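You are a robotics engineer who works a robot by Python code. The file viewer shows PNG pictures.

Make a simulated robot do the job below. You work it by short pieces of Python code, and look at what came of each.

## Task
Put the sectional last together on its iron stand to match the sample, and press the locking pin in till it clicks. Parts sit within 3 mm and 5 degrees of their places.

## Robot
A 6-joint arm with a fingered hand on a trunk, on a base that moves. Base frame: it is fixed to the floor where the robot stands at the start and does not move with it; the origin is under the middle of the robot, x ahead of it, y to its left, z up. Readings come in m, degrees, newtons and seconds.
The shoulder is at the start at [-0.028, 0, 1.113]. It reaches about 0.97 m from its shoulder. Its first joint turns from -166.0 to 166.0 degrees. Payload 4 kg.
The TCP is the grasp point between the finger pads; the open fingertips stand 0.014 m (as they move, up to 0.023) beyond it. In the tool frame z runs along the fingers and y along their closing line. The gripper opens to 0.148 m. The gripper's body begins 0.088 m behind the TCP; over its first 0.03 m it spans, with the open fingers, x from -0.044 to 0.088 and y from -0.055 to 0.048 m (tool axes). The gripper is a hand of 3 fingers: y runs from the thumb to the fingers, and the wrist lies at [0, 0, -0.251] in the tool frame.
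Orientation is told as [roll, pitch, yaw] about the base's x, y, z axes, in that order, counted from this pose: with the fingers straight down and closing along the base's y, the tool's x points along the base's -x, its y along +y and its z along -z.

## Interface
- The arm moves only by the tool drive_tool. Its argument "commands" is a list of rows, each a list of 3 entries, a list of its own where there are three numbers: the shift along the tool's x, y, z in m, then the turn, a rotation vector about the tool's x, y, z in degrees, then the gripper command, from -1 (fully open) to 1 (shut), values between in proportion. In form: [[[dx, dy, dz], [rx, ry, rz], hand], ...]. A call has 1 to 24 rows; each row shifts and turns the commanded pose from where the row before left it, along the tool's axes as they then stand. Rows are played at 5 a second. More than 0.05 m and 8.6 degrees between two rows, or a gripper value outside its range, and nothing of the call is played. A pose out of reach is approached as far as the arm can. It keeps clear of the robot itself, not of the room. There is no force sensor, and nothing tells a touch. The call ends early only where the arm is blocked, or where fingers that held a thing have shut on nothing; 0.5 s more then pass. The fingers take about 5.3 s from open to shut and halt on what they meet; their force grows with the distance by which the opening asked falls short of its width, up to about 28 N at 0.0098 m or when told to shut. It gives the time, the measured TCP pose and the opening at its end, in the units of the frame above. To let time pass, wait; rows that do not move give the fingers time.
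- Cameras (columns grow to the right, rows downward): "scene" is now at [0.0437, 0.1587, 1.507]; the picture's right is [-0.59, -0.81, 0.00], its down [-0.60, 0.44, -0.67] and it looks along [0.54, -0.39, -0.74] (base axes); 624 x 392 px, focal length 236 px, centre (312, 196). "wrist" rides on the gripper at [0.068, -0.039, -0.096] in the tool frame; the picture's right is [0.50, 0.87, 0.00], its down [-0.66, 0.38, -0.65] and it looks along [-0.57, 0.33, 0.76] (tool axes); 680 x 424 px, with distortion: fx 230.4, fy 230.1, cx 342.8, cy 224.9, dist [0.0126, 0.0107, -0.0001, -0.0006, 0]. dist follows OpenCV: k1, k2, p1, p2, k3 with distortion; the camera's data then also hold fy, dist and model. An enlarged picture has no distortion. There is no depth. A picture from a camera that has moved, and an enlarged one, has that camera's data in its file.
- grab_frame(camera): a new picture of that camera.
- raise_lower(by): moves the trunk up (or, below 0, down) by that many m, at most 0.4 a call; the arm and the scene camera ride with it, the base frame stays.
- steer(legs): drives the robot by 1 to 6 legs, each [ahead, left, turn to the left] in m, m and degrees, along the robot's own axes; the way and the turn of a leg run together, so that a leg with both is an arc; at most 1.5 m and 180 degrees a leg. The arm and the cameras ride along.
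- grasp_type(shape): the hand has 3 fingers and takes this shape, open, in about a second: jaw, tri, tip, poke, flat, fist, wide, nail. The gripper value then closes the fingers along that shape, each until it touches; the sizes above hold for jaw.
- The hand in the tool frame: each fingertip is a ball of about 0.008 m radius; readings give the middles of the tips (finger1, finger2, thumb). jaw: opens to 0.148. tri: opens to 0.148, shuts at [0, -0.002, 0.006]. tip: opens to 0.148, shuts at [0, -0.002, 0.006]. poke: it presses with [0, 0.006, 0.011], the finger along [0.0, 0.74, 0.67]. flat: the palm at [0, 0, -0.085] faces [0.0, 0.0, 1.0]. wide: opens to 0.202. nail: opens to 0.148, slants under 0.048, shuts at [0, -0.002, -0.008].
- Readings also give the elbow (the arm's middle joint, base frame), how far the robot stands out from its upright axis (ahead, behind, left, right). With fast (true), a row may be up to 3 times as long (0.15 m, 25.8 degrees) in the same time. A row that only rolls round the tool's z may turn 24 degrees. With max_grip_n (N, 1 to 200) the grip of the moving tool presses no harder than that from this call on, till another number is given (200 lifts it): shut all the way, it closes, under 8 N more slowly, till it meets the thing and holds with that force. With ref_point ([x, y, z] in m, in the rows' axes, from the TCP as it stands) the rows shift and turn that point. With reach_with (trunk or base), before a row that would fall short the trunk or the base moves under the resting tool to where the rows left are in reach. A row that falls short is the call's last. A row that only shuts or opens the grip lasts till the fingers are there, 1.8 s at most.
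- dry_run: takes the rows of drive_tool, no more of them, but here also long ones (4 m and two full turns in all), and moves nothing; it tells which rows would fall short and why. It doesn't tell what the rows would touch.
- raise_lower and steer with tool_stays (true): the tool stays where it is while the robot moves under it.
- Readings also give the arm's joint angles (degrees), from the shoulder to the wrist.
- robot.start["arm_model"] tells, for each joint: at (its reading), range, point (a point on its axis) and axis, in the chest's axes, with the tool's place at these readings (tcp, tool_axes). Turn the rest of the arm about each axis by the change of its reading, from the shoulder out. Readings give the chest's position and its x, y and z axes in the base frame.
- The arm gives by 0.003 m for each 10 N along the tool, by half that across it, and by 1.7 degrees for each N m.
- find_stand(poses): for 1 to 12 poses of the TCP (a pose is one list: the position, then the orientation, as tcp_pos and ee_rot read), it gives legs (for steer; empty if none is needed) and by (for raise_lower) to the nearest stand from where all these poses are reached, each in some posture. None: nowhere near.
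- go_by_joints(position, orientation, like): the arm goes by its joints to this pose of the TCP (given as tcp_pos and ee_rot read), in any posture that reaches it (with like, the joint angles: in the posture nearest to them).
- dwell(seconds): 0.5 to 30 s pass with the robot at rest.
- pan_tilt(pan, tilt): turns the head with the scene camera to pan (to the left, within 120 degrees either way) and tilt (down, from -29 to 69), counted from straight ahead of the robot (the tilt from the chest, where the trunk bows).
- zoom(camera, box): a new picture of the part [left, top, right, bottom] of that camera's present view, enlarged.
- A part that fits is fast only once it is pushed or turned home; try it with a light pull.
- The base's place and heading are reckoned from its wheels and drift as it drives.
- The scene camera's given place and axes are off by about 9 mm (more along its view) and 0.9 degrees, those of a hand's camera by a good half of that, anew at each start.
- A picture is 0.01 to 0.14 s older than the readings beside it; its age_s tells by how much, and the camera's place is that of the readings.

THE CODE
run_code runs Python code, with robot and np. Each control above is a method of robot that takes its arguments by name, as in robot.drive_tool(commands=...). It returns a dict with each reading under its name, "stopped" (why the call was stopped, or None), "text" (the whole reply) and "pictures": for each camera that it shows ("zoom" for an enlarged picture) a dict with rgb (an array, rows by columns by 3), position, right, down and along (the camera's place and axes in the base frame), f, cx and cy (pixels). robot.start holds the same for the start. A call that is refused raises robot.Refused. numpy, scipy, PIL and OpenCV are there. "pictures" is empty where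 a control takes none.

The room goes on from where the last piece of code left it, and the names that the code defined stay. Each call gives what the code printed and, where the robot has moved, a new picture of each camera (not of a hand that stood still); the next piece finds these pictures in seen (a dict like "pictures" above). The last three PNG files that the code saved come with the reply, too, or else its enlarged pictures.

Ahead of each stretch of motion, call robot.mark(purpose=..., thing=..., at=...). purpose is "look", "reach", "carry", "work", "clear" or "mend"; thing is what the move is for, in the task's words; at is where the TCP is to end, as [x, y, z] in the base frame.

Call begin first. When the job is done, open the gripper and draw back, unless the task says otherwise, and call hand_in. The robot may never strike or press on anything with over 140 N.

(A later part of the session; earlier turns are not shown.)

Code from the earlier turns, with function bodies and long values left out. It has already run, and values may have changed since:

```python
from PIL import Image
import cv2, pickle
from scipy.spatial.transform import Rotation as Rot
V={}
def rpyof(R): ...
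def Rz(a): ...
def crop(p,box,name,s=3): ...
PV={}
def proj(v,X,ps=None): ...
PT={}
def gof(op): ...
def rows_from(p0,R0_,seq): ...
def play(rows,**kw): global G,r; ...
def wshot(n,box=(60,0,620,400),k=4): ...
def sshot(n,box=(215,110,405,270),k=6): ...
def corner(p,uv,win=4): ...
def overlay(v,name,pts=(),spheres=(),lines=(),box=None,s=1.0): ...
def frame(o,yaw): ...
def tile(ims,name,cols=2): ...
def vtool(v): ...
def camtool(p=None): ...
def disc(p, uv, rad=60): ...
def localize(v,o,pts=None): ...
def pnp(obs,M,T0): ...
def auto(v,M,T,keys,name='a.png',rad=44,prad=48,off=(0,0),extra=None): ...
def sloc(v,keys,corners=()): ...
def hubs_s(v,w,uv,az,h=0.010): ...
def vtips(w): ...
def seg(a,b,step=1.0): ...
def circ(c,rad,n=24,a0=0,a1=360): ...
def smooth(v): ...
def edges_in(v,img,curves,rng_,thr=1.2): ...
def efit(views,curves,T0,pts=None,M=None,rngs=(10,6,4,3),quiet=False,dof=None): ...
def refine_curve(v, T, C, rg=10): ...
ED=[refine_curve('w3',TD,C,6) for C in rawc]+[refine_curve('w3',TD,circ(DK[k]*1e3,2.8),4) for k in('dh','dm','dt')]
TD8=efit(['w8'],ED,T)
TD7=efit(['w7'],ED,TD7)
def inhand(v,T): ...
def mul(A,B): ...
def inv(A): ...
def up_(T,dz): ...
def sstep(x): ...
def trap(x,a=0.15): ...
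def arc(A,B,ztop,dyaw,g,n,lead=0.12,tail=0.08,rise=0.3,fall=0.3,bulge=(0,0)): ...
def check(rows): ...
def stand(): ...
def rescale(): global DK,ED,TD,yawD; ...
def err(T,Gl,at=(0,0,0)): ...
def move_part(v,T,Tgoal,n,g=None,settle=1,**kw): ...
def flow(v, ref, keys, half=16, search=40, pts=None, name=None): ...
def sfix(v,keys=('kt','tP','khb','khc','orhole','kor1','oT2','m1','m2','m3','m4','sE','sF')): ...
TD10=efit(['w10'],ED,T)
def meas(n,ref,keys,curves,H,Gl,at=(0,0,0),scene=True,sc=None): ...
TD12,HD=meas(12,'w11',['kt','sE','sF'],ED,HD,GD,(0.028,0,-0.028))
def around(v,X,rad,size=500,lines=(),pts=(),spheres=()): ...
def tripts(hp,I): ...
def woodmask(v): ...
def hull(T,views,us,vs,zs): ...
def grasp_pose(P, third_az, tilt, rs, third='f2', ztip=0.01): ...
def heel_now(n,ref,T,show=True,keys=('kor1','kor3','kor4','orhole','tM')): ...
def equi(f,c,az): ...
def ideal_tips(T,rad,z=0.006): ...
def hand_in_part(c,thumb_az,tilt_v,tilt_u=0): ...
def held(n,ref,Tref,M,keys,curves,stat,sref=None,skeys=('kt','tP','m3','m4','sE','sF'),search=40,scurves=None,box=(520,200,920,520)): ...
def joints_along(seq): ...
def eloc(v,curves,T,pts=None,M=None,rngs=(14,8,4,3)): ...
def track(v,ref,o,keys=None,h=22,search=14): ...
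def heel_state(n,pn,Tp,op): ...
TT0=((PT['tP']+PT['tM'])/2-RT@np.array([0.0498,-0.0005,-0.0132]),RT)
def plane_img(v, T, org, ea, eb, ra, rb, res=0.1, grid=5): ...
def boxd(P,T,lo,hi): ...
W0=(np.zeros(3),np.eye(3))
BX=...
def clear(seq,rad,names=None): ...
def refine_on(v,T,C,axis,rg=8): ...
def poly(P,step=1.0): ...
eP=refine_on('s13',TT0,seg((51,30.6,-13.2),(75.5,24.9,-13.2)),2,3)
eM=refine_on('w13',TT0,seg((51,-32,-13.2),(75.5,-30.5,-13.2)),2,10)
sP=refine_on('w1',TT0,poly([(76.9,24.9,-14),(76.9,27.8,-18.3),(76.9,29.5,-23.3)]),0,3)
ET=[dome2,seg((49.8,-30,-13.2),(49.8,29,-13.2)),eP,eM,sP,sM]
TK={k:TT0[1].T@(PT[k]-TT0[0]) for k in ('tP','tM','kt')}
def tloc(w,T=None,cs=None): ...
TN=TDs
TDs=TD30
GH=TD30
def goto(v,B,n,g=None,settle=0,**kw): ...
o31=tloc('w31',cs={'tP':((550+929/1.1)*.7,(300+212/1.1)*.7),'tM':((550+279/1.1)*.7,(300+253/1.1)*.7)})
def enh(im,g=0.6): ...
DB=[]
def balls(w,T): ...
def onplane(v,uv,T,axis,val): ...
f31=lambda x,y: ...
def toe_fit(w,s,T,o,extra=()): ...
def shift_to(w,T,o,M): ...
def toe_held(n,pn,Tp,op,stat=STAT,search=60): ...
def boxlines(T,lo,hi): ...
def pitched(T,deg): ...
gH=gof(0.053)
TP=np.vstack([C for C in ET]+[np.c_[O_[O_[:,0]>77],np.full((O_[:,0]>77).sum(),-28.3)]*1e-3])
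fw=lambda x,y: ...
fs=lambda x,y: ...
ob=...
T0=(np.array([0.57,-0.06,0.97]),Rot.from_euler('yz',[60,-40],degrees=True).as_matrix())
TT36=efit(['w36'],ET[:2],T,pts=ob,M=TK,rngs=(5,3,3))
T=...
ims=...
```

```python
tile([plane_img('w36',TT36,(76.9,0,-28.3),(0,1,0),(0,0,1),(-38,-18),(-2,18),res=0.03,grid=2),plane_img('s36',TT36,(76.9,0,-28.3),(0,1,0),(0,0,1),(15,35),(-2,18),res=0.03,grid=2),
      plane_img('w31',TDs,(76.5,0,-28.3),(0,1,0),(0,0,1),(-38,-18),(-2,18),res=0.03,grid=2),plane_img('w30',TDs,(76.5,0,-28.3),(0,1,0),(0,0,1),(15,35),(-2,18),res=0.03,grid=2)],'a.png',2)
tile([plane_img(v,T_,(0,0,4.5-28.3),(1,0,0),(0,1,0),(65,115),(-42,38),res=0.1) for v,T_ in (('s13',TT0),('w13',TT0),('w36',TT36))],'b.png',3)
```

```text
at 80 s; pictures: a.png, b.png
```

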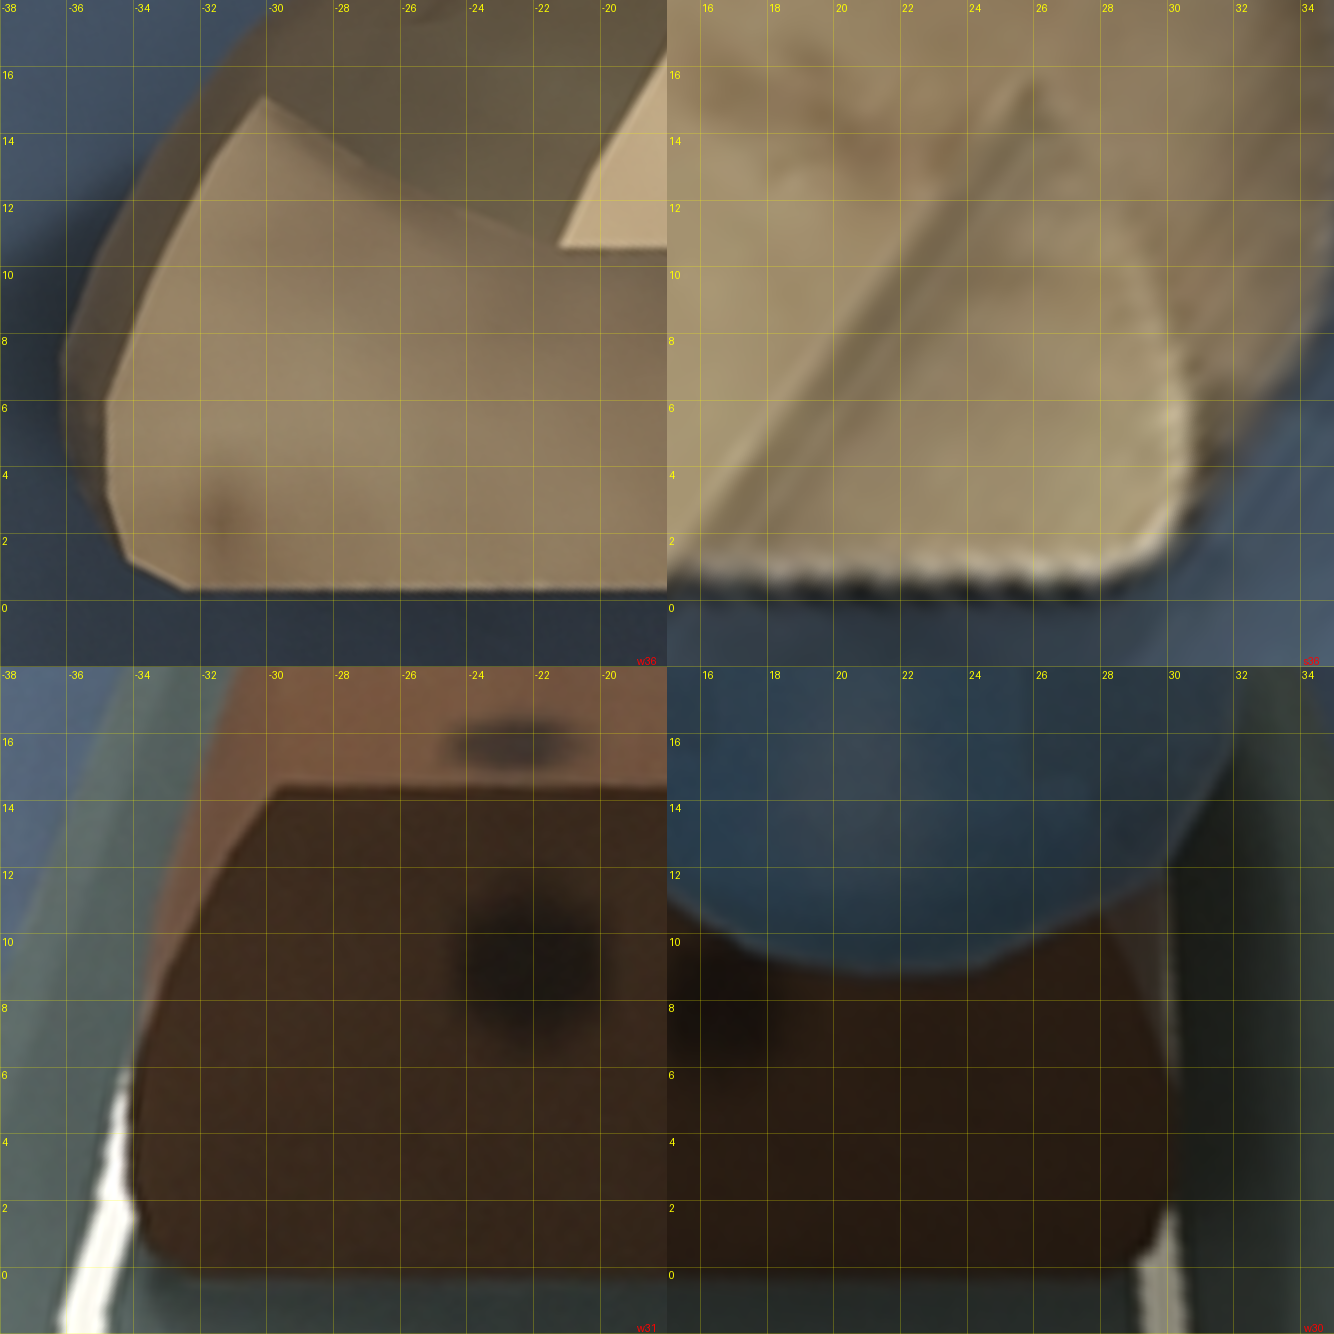

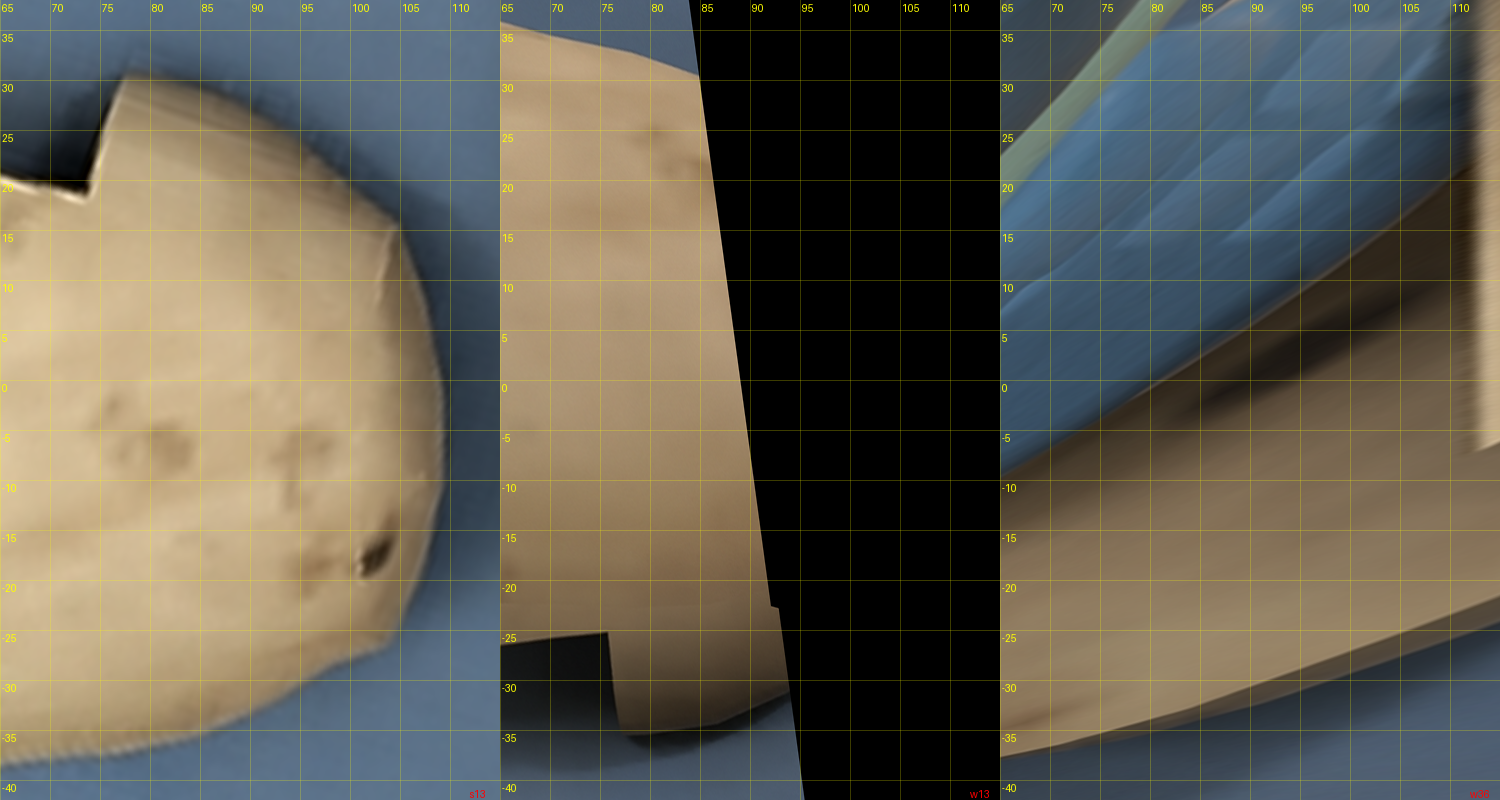

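```python
for w in ['w4','w5','w6','w7']:
    print(w,np.round(vtool(w)[0]*1e3,1),np.round(balls(w,W0)[:,2]-28.3-868.2,1))
print(np.round(balls('w7',TD7),1),np.round(balls('w8',TD8),1),np.round(balls('w10',TD10),1),np.round(balls('w12',TD12),1))
print({k:np.round(v,4) for k,v in PT.items() if k[0] in 'ms'})
ims=[]
for w in ('w4','w7','w10'):
    Bw=(balls(w,W0)-[0,0,28.3])*1e-3
    for i in range(3):
        for v in (w,'s'+w[1:]): ims.append(enh(around(v,Bw[i],0.02,size=300,spheres=[(Bw[i],0.0088)],pts=[Bw[i]])))
tile(ims,'a.png',6)
```

```text
w4 [ 487.3 -118.6  887.2] [9.  9.4 8.8]
w5 [ 489.1 -117.4  887.5] [ 8.1 10.   9.3]
w6 [ 490.4 -116.7  888.9] [10.4 11.2 11.2]
w7 [ 491.3 -117.4  889. ] [11.1 12.5 12.2]
[[ 34.5  40.   11.9]
 [ 80.3  -8.9  12.3]
 [ 15.8 -32.5  11.8]] [[ 34.5  39.8  12.1]
 [ 80.9  -8.1  11.8]
 [ 17.6 -33.2  11.2]] [[ 35.6  39.6  11.5]
 [ 83.6  -7.   10.4]
 [ 19.5 -33.3  10.2]] [[ 35.6  39.5  11.5]
 [ 83.4  -7.2  10.9]
 [ 19.4 -32.8   9.3]]
{'m1': array([ 0.365 , -0.0156,  0.8674]), 'm2': array([ 0.3822, -0.334 ,  0.8677]), 'm3': array([0.8437, 0.011 , 0.8675]), 'm4': array([ 0.8619, -0.3077,  0.8676]), 'sE': array([ 0.6949, -0.2187,  0.8968]), 'sF': array([ 0.6622, -0.221 ,  0.8969]), 'stR': array([ 0.6082, -0.031 ,  0.882 ]), 'stL': array([ 0.6117, -0.1116,  0.882 ])}
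at 80 s; pictures: a.png
```

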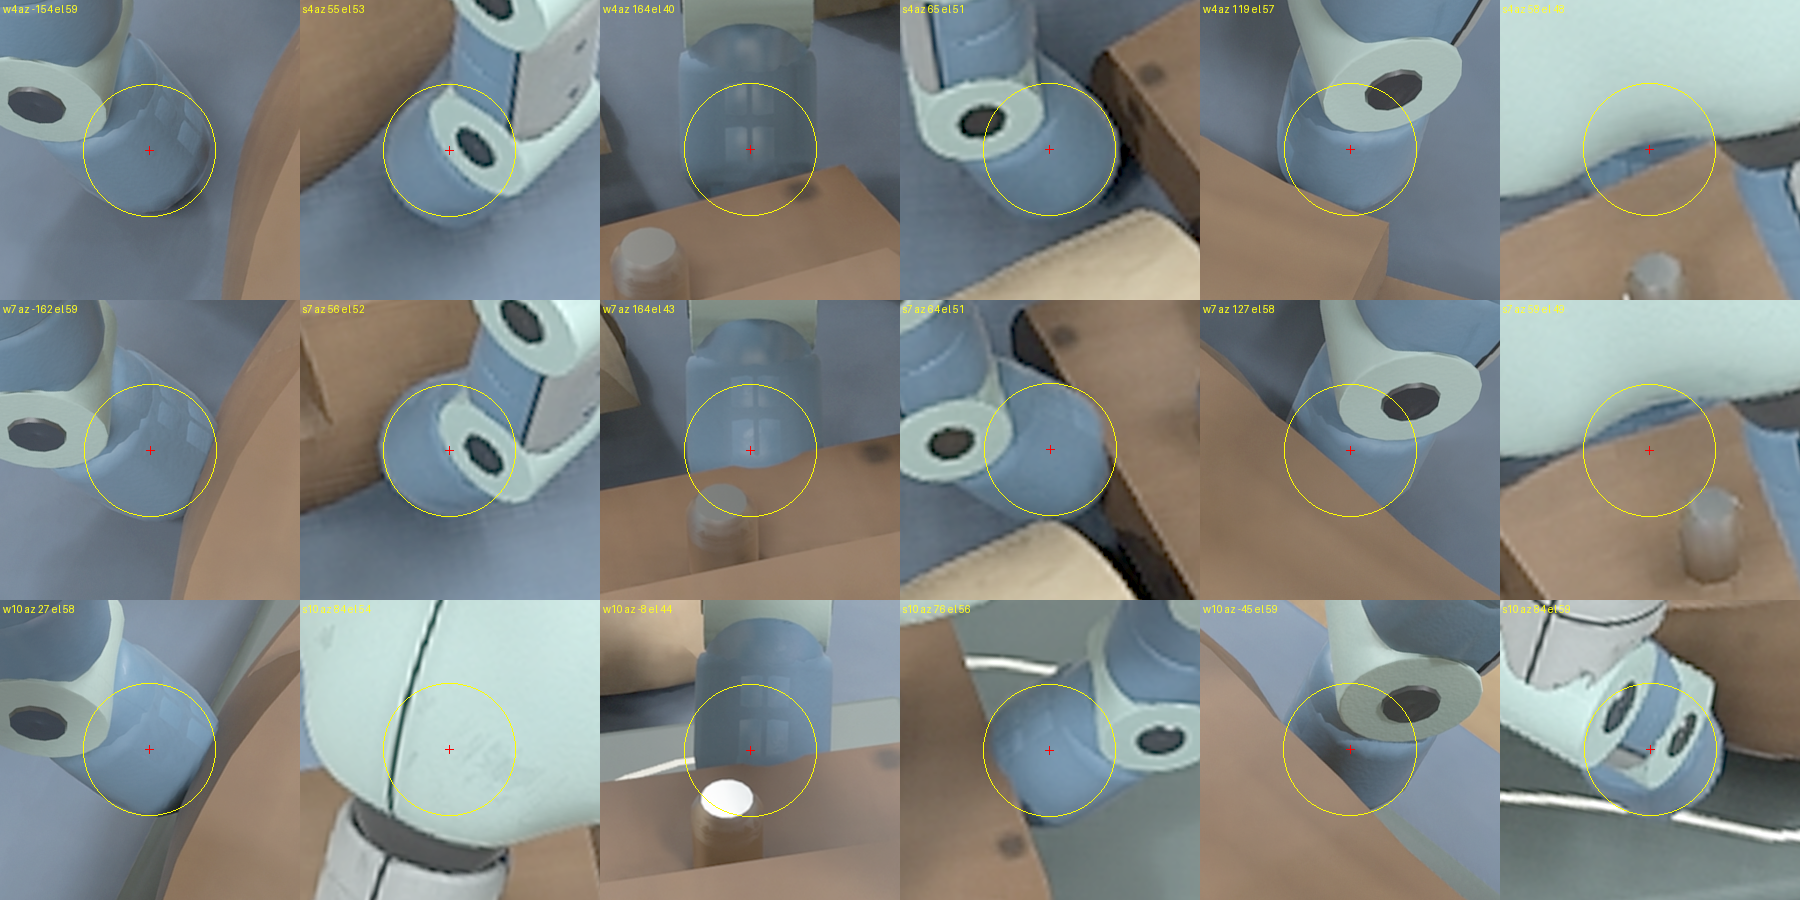

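```python
A=vtool('w36'); R_=A[1]; hd=Rz(-39.7)@np.array([1.,0,0]); sd=Rz(-39.7)@np.array([0,1.,0])
def ball_tool(i,rad): a=np.radians([30,150,-90][i]); return np.array([rad*np.cos(a),rad*np.sin(a),0.006])+DB[i]
r0=0.0328; r1=0.0505
b0=A[0]+R_@ball_tool(0,r0); print(b0)
def edge(th): th=np.radians(th); return np.array([-58.7*np.cos(th)+9.6*np.sin(th),58.7*np.sin(th)+9.6*np.cos(th)])*1e-3
seq=[]; rads=[]
for u in np.arange(1,11)/10:
    s_=0.5*u+0.5*float(sstep(u)); th=47.8+(10.8-47.8)*s_; e=edge(th)-edge(47.8); rad=r0+(r1-r0)*min(1,u*1.15)
    b=b0+hd*e[0]+np.array([0,0,e[1]])+sd*0.003*s_
    seq.append((b-R_@ball_tool(0,rad),R_,gof(2*(rad-0.008)))); rads.append(rad)
print('ball h',b[2]-0.8682)
for d_ in (0.002,0.004,0.006,0.008,0.011):
    seq.append((seq[9][0]-hd*d_,R_,seq[9][2])); rads.append(r1)
clear(seq,np.array(rads),['stand','block','pin','darkf']); rows=rows_from(*A,seq); check(rows); Q=joints_along(seq)
print(np.round([[ (s_[0]+R_@ball_tool(i,rr))[2]*1e3-868.2 for i in range(3)] for s_,rr in zip(seq,rads)],1).T)
print(np.round([s_[0] for s_ in seq],4))
```

```text
[ 0.5614 -0.0519  0.9085]
ball h 0.010751066173152024
{'stand': (3.1, 13), 'block': (35.1, 1), 'pin': (42.1, 0), 'darkf': (30.5, 9)}
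15 rows; max step 0.0037937127938541507 max turn 0.0
min [   8.8   22.8    0.   111.1   20.9   36.4 -171.7    0. ] max [  10.956   25.744    0.     112.848   23.15    39.73  -166.884    0.   ] end [  11.    25.2    0.   112.8   23.2   36.4 -171.7    0. ]
[[38.9 36.8 34.2 31.  27.4 23.6 19.7 16.1 13.  10.8 10.8 10.8 10.8 10.8 10.8]
 [51.2 49.9 47.9 45.3 42.4 39.2 35.9 33.  30.3 28.1 28.1 28.1 28.1 28.1 28.1]
 [39.1 37.1 34.5 31.3 27.8 23.9 20.1 16.5 13.4 11.2 11.2 11.2 11.2 11.2 11.2]]
[[ 0.5728 -0.0839  0.921 ]
 [ 0.5717 -0.0838  0.9192]
 [ 0.5704 -0.0835  0.9168]
 [ 0.5689 -0.083   0.9138]
 [ 0.5676 -0.0826  0.9104]
 [ 0.5665 -0.0823  0.9068]
 [ 0.5657 -0.0824  0.9032]
 [ 0.5652 -0.0828  0.8998]
 [ 0.5649 -0.083   0.8969]
 [ 0.5643 -0.0823  0.8946]
 [ 0.5628 -0.081   0.8946]
 [ 0.5613 -0.0797  0.8946]
 [ 0.5597 -0.0784  0.8946]
 [ 0.5582 -0.0772  0.8946]
 [ 0.5559 -0.0753  0.8946]]
at 80 s; pictures: none, as the robot has not moved
```

```python
seq2=[]
for i,(s_,rad) in enumerate(zip(seq,rads)):
    b=s_[0]+R_@ball_tool(0,rad); Q_=Rz(-8*min(1,(i+1)/10))@R_; seq2.append((b-Q_@ball_tool(0,rad),Q_,s_[2]))
clear(seq2,np.array(rads),['stand','block','pin','darkf']); rows=rows_from(*A,seq2); check(rows); Q=joints_along(seq2)
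robot.mark(purpose='mend',thing='round toe of the last',at=[float(a) for a in seq2[-1][0]])
play(rows)
wshot('w37'); sshot('s37'); sfix('s37',('m3','m4','sE','sF'))
overlay('w37','a.png',lines=[C@TDs[1].T+TDs[0] for C in ED],s=0.7); crop(V['s37'],(520,430,880,730),'b.png',3)
```

```text
{'stand': (3.4, 9), 'block': (35.8, 0), 'pin': (42.9, 0), 'darkf': (38.1, 8)}
15 rows; max step 0.004068902555415665 max turn 0.8000000000000047
min [   8.8   22.7    0.   111.2   21.    34.6 -166.2    0. ] max [  11.729   25.346    0.     113.673   24.324   39.537 -163.969    0.   ] end [  11.7   24.8    0.   113.7   24.3   34.6 -165.7    0. ]
t 83.3 tcp [0.5503, -0.0777, 0.8929] [5.7, -10.8, -44.2] open 0.0845 stopped None 
 tips [[0.0427, 0.0251, 0.0062], [-0.0426, 0.0247, 0.006], [-0.0012, -0.0498, 0.0057]] radii [49.5 49.2 49.8] 
 q [11.8, 24.7, 0.0, 114.2, 25.1, 34.3, -166.7] chest [0.5704, 0.4173, 1.1176] {"joints allow a turn about the tool's z of": [340.0, 0.0]}
s37 loc [-0.0742 -0.024  -0.0442] [0.0031 0.0151 0.0109] {'m3': 0.2, 'm4': 0.2, 'sE': 0.1, 'sF': 0.1}
at 83 s; pictures: scene, wrist, a.png, b.png
```

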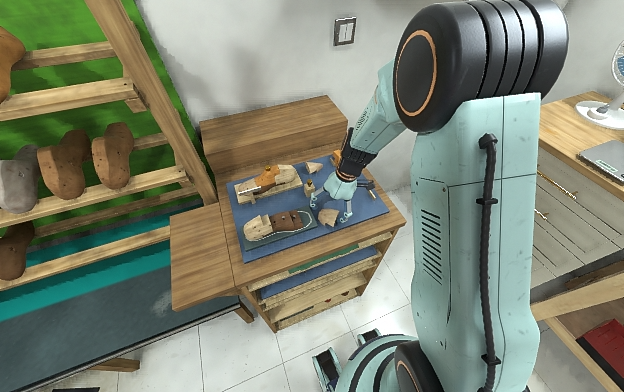

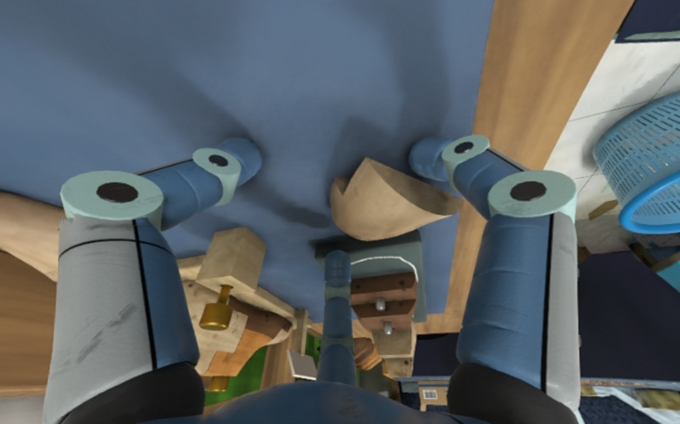

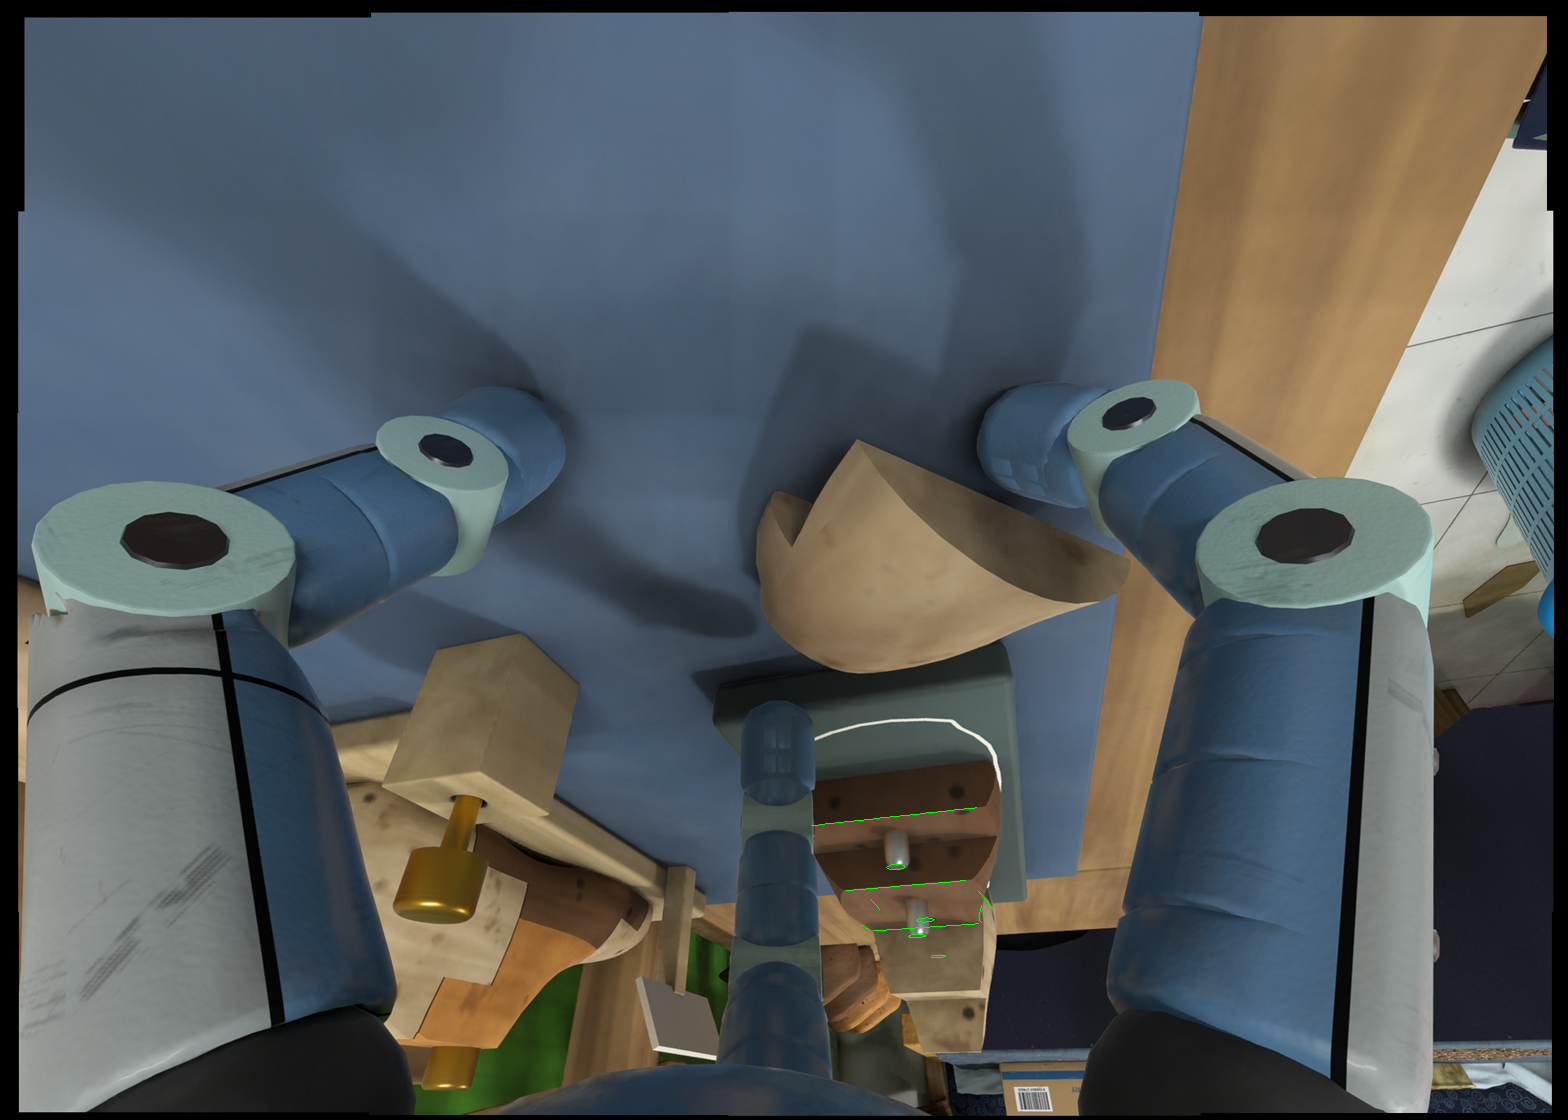

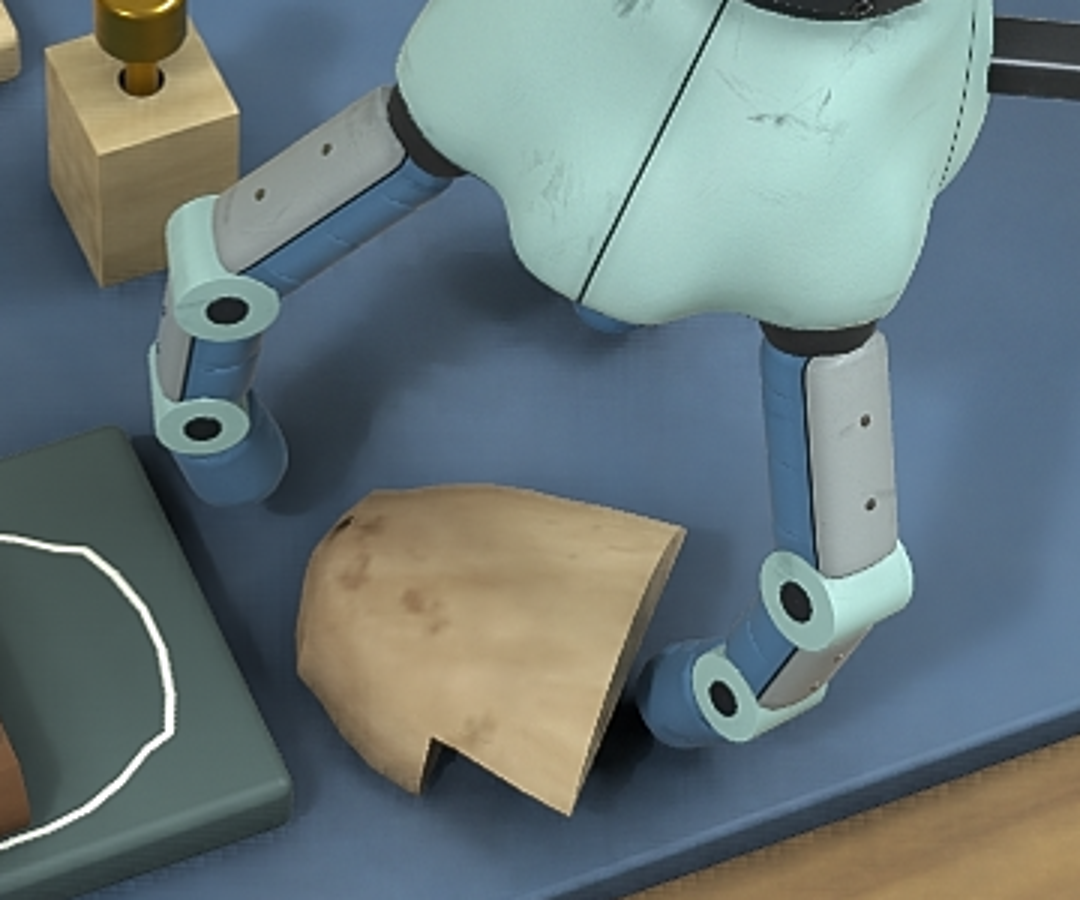

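```python
localize('w37',flow('w37','w32',['kdF','olA','dtt','dmt','stR','stL','blk'],search=30))
fs=lambda x,y:(520+x/3,430+y/3); fw=lambda x,y:(x/.7,y/.7)
ob={'w37':{'tM':corner(V['w37'],np.array(fw(857,439))),'nM':fw(793,546),'ktr':fw(1073,552)},'s37':{'tP':fs(569,816),'tM':fs(686,526),'nP':fs(432,738),'kt':fs(343,524)}}
T=pnp(ob,TK,frame([0.51,0.0,0.8965],-39))
T=frame([T[0][0],T[0][1],0.8965],np.degrees(np.arctan2(T[1][1,0],T[1][0,0])))
T=efit(['s37'],[ET[1],eP,sP],T,pts={'s37':ob['s37']},M=TK,rngs=(6,4,3),dof=[1,1,0,0,0,1])
eloc('w37',[ET[0],ET[1][:50],eM],T,ob['w37'],TK,rngs=(5,3,3))
TT37=efit(['w37','s37'],{'w37':[ET[0],ET[1][:50],eM],'s37':[ET[1],eP,sP]},T,rngs=(4,3),dof=[1,1,0,0,0,1]); print(balls('w37',TT37)); print(vtool('w37')[0])
overlay('w37','a.png',lines=[C@TT37[1].T+TT37[0] for C in ET]+[C@TDs[1].T+TDs[0] for C in ED[1:3]],box=(950,500,1700,1300),s=1.2)
tile([plane_img(v,T_,(0,0,4.5-28.3),(1,0,0),(0,1,0),(70,100),(-42,38),res=0.07,grid=2) for v,T_ in (('s37',TT37),('w37',TT37),('w13',TT0))],'b.png',3)
```

```text
lost blk 0.68
w37 loc [-0.7324 -1.6676 -0.2919] [-0.0273  0.0339  0.0547] {'kdF': 1.9, 'olA': 1.4, 'dtt': 1.5, 'dmt': 1.4, 'stR': 2.2, 'stL': 2.8}
  tool [ 0.5498 -0.0776  0.8936] [  5.751  -10.8078 -44.155 ]
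pnp [ 0.51   -0.0001  0.8969] [ -0.5678   0.8685 -40.9561] {'tM': 2.6, 'nM': 3.2, 'ktr': 1.5, 'tP': 0.0, 'nP': 1.8, 'kt': 0.9}
efit [0.5098 0.0003 0.8965] [  0.       0.     -40.9055] n 100 inl 98 med 0.15
efit [ 0.5101 -0.0001  0.896 ] [  0.       0.     -40.9055] n 107 inl 105 med 0.17
w37 eloc [-0.9722 -1.2352  0.249 ]
efit [0.5098 0.0003 0.8965] [  0.       0.     -40.8441] n 199 inl 197 med 0.15
[[ 39.873   -3.1464  10.086 ]
 [125.2218  -8.4123  27.6477]
 [ 80.2821 -82.813   11.3466]]
[ 0.5496 -0.0771  0.8942]
at 83 s; pictures: a.png, b.png
```

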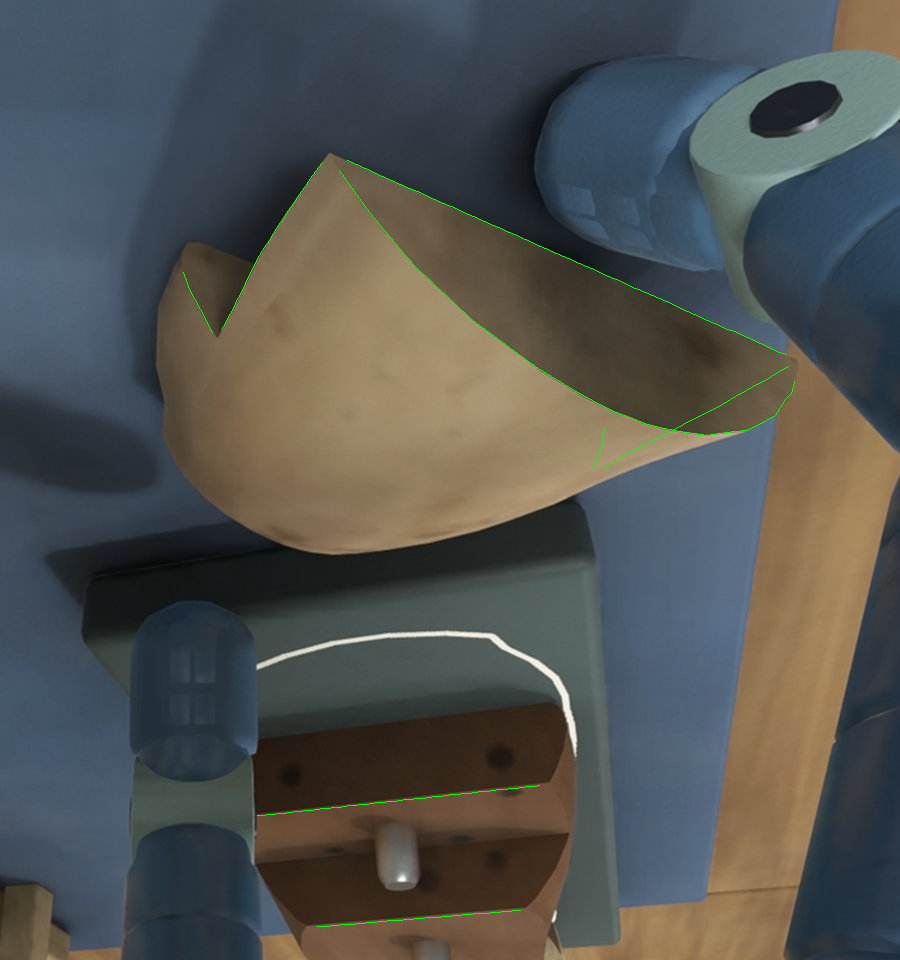

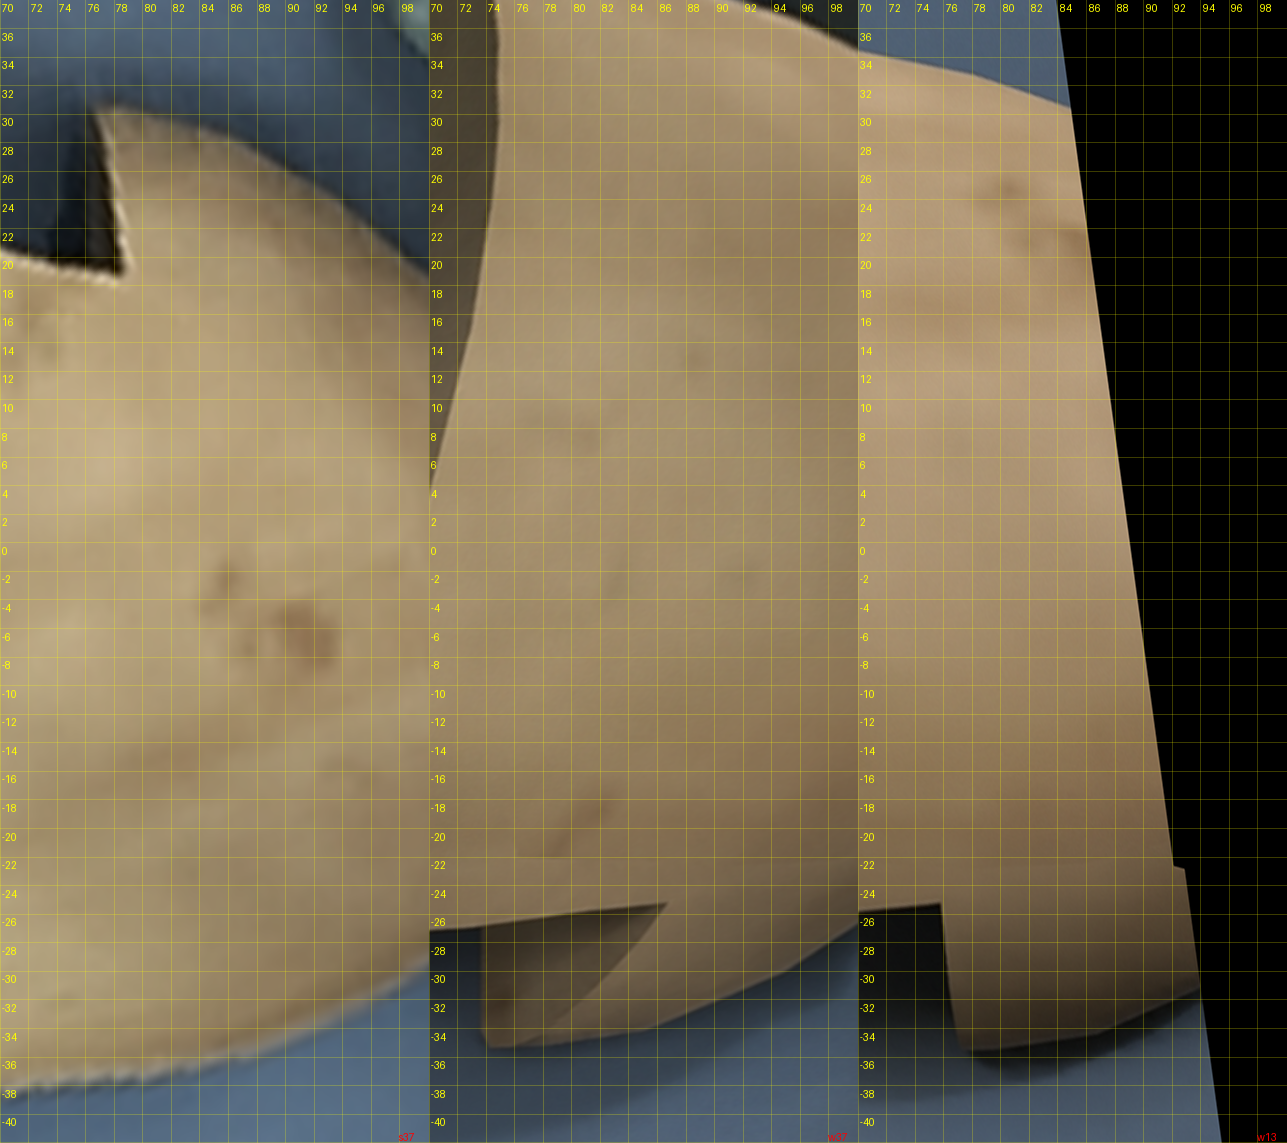

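```python
def pinch_pose(P,az,tilt,rad):
    R=grasp_pose(P,az,tilt,rad)[1]; m=(ball_tool(0,rad)+ball_tool(2,rad))/2; return (np.array(P)-R@m,R)
HT=pinch_pose(np.array([0.0802,-0.0024,0.0092-0.0283]),-2.7,19,0.0440)
GT=mul(TT37,HT); PTo=mul(GH,HT); print(GT[0],rpyof(GT[1]))
for rad in (0.053,0.044,0.033): print(rad,np.round([(HT[0]+HT[1]@ball_tool(i,rad)+[0,0,0.0283])*1e3 for i in range(3)],1).tolist()); clear([GT],rad,['stand','block','pin'])
from scipy.interpolate import CubicSpline
A=vtool('w37'); rO=0.053; Bp=up_(GT,0.0045)
e=(TT37[1].T@(Bp[0]+Bp[1]@ball_tool(0,rO)-TT37[0])+[0,0,0.0283])*1e3; s0=balls('w37',TT37)[0]
cs_=CubicSpline([0,0.27,0.5,0.72,1],np.array([s0,(36,20,16),(41,41,18),(58,47,16),e]),bc_type='natural')
rv=Rot.from_matrix(Bp[1]@A[1].T).as_rotvec(); seq=[];rads=[]
for u in np.arange(1,12)/11:
    s_=0.6*u+0.4*float(sstep(u)); rad=0.0497+(rO-0.0497)*min(1,3*u); Q_=Rot.from_rotvec(rv*s_).as_matrix()@A[1]
    b=TT37[1]@((cs_(s_)-[0,0,28.3])*1e-3)+TT37[0]; seq.append((b-Q_@ball_tool(0,rad),Q_,gof(2*(rO-0.008)))); rads.append(rad)
clear(seq,np.array(rads),['stand','block','pin','darkf']); rows=rows_from(*A,seq); check(rows); Q=joints_along(seq)
TPw=TP@TT37[1].T+TT37[0]
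cl=np.array([[np.linalg.norm(TPw-(s_[0]+s_[1]@ball_tool(i,rr)),axis=1).min()*1e3-8.8 for i in range(3)] for s_,rr in zip(seq,rads)]); print(np.round(cl.T,1))
print(np.round([s_[0] for s_ in seq],4))
```

```text
[ 0.5823 -0.0676  0.8946] [  9.7685 -16.3766 -74.9531]
0.053 [[78.6, 44.9, 7.8], [152.9, -5.4, 35.3], [73.3, -49.3, 7.6]]
{'stand': (2.0, 0), 'block': (39.7, 0), 'pin': (45.7, 0)}
0.044 [[82.5, 36.9, 9.3], [144.4, -5.0, 32.4], [77.9, -41.7, 9.1]]
{'stand': (2.2, 0), 'block': (42.9, 0), 'pin': (49.1, 0)}
0.033 [[87.2, 27.1, 11.1], [134.0, -4.5, 28.8], [83.6, -32.4, 10.9]]
{'stand': (4.1, 0), 'block': (48.4, 0), 'pin': (51.5, 0)}
{'stand': (2.0, 10), 'block': (40.0, 10), 'pin': (45.7, 10), 'darkf': (28.9, 8)}
11 rows; max step 0.008138840408939226 max turn 3.333585215312353
min [   9.5   19.     0.   115.1   26.3   22.6 -166.     0. ] max [  12.254   24.008    0.     124.646   47.662   33.683 -157.01     0.   ] end [   9.5   19.9    0.   124.6   47.7   22.6 -157.     0. ]
[[ 2.9  3.9  4.9  4.9  5.3  6.1  7.2  9.  10.3  9.4  8.3]
 [24.6 27.1 29.9 32.7 35.2 37.7 40.4 42.9 45.1 47.1 48.6]
 [37.  34.  30.3 23.1 14.4  8.7  6.7  6.9  7.7  7.4  7.4]]
[[ 0.5509 -0.0737  0.896 ]
 [ 0.5521 -0.069   0.8982]
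 [ 0.5541 -0.0632  0.9005]
 [ 0.5578 -0.0564  0.9026]
 [ 0.563  -0.0503  0.9038]
 [ 0.5688 -0.0487  0.9039]
 [ 0.5739 -0.0519  0.9031]
 [ 0.5776 -0.0566  0.9019]
 [ 0.5799 -0.061   0.9009]
 [ 0.5813 -0.0647  0.8999]
 [ 0.5823 -0.0676  0.8991]]
at 83 s; pictures: none, as the robot has not moved
```

```python
BX['stand']=(TN,(-104,-42,-45),(124,42,-28.3))
robot.mark(purpose='mend',thing='round toe of the last',at=[float(a) for a in GT[0]])
play(rows)
wshot('w38'); sshot('s38'); sfix('s38',('m3','m4','sE','sF'))
def corners_near(w,T,keys,ref,oref,search=50):
    o={}
    for k in keys:
        c=np.floor(oref[k]).astype(int); h=14; p=np.floor(proj(w,T[1]@TK[k]+T[0])).astype(int)
        tp=V[ref]['rgb'][c[1]-h:c[1]+h+1,c[0]-h:c[0]+h+1]; ww=V[w]['rgb'][p[1]-h-search:p[1]+h+search+1,p[0]-h-search:p[0]+h+search+1]
        m=cv2.matchTemplate(ww,tp,cv2.TM_CCOEFF_NORMED); j,i=np.unravel_index(m.argmax(),m.shape); o[k]=(p+[i-search,j-search])*.7
    return o
o38=tloc('w38',TT37,corners_near('w38',TT37,('tP','tM'),'w31',o31))
A=vtool('w38'); err(A,GT); print(balls('w38',TT37))
Bw=(balls('w38',W0)-[0,0,28.3])*1e-3
overlay('w38','b.png',lines=[C@TT37[1].T+TT37[0] for C in ET],spheres=[(b,0.0088) for b in Bw],box=(550,300,1700,1300),s=1.0)
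overlay('s38','c.png',lines=[C@TT37[1].T+TT37[0] for C in ET],spheres=[(b,0.0088) for b in Bw],box=(520,480,820,760),s=3)
```

```text
t 86.2 tcp [0.5828, -0.0663, 0.8988] [9.5, -16.2, -75.0] open 0.0893 stopped None 
 tips [[0.0446, 0.0257, 0.0057], [-0.0466, 0.0254, 0.0067], [0.0003, -0.0524, 0.0054]] radii [51.5 53.1 52.4] 
 q [9.2, 19.8, 0.0, 124.9, 47.1, 22.2, -156.1] chest [0.5705, 0.4173, 1.1176] {"joints allow a turn about the tool's z of": [330.0, -10.0]}
s38 loc [-0.0819  0.001  -0.016 ] [0.0011 0.016  0.0081] {'m3': 0.2, 'm4': 0.2, 'sE': 0.0, 'sF': 0.1}
efit [ 0.5105 -0.0005  0.8957] [  0.       0.     -40.8441] n 109 inl 101 med 0.28
w38 eloc [-0.6702  0.7976  0.7933]
offset mm [0.1725 0.9396 4.2468] deg [ 0.177   0.3943 -0.1545]
[[ 78.6469  44.3569  12.6516]
 [152.6583  -6.0095  38.5229]
 [ 72.4299 -47.7544  12.7413]]
at 86 s; pictures: scene, wrist, a.png, b.png, c.png
```

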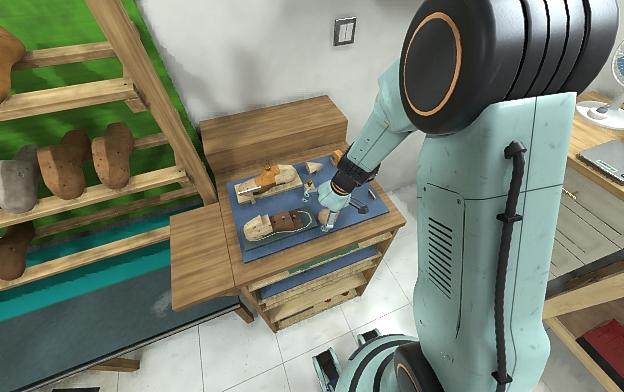

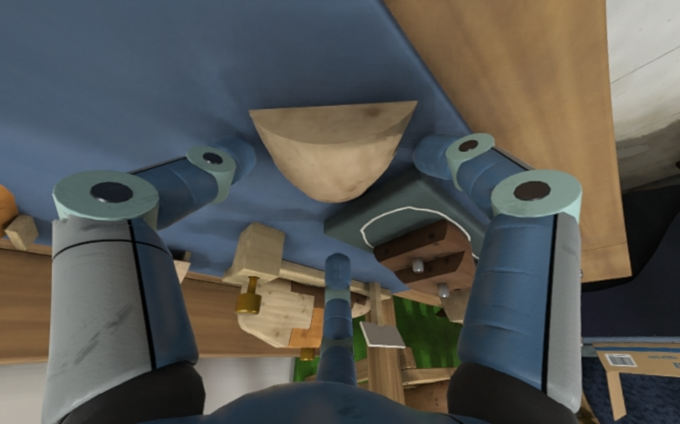

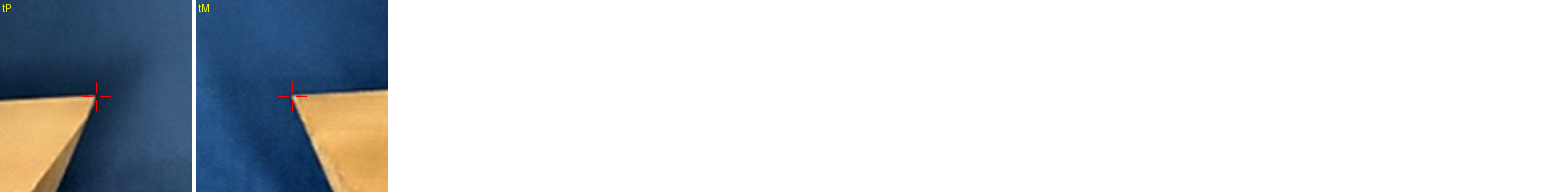

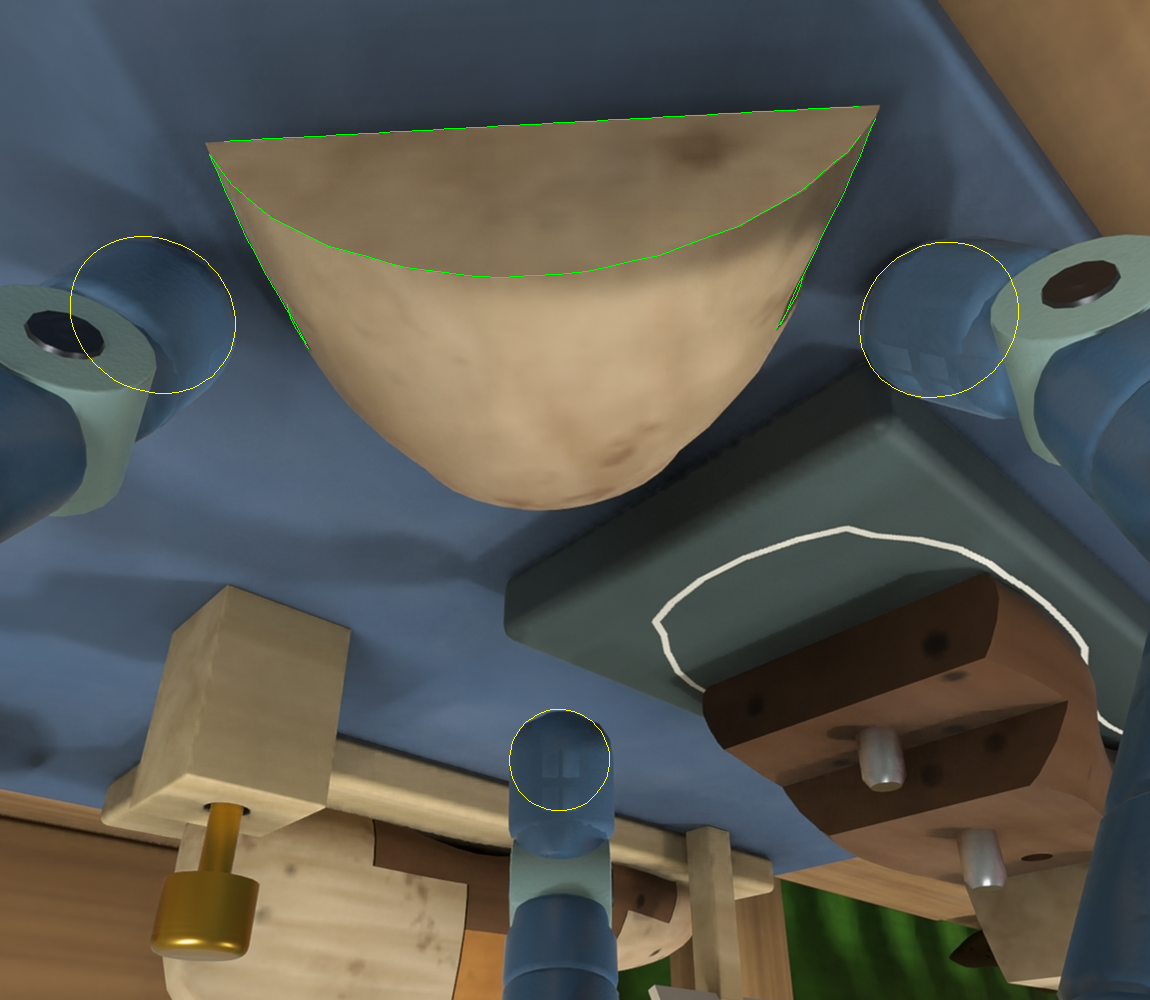

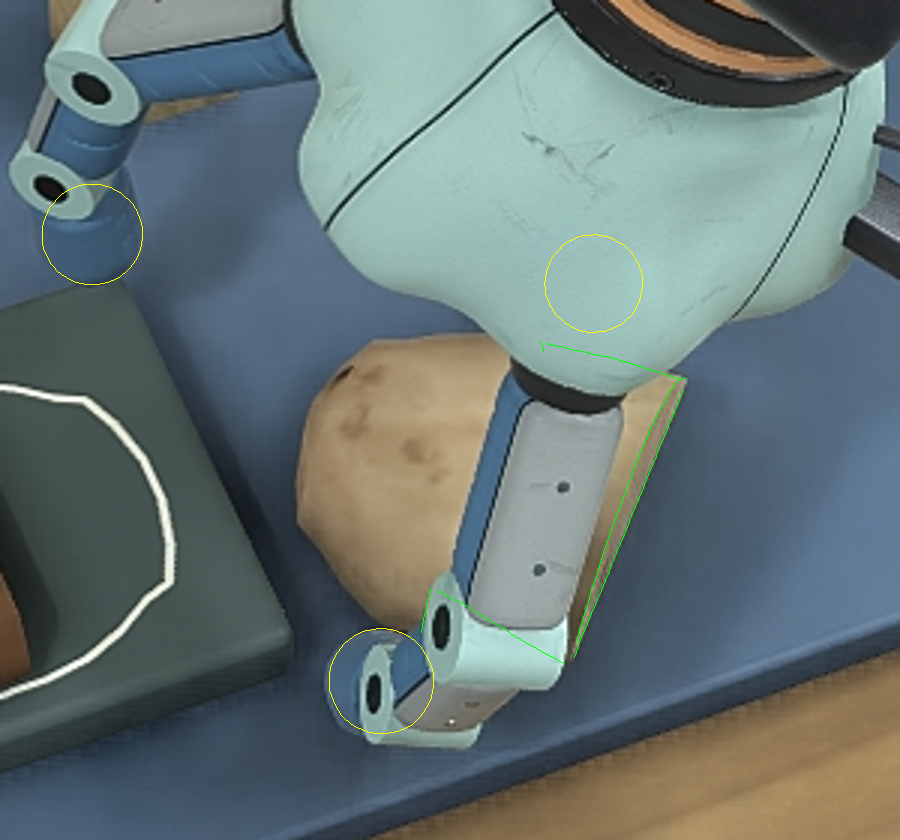

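```python
rv=Rot.from_matrix(GT[1]@A[1].T).as_rotvec(); g1=gof(0.0735); seq=[]
for u,dz in [(0.4,0.0035),(0.8,0.0026),(1,0.0017),(1,0.0008),(1,-0.0001)]:
    p=A[0]+(GT[0]-A[0])*u; p[2]=GT[0][2]+dz; seq.append((p,Rot.from_rotvec(rv*u).as_matrix()@A[1],g1))
play(rows_from(*A,seq),max_grip_n=9)
wshot('w39'); PV['w39']=np.zeros(6)
o39=tloc('w39',TT37,corners_near('w39',TT37,('tP','tM'),'w38',o38))
A=vtool('w39'); err(A,GT); print(balls('w39',TT37))
Bw=(balls('w39',W0)-[0,0,28.3])*1e-3
overlay('w39','b.png',lines=[C@TT37[1].T+TT37[0] for C in ET]+[C@TDs[1].T+TDs[0] for C in ED[1:3]],spheres=[(b,0.0088) for b in Bw],box=(550,300,1700,1300),s=1.0)
```

```text
t 87.6 tcp [0.5829, -0.0674, 0.8941] [9.9, -16.4, -75.1] open 0.0729 stopped None 
 tips [[0.0378, 0.022, 0.0059], [-0.0384, 0.0207, 0.006], [-0.0006, -0.0436, 0.0056]] radii [43.7 43.6 43.6] 
 q [9.4, 20.5, 0.0, 124.9, 49.4, 22.1, -158.6] chest [0.5705, 0.4174, 1.1176] {"joints allow a turn about the tool's z of": [330.0, -10.0]}
efit [0.5095 0.0007 0.8976] [  0.       0.     -40.8441] n 109 inl 90 med 0.46
w39 eloc [ 0.2805 -0.3858 -1.1236]
offset mm [-0.09   -0.4036  0.3901] deg [ 0.0337 -0.1153 -0.1506]
[[ 83.0241  36.4472   9.9307]
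 [144.122   -6.7358  32.6804]
 [ 78.5755 -41.9601  10.0053]]
at 88 s; pictures: scene, wrist, a.png, b.png
```

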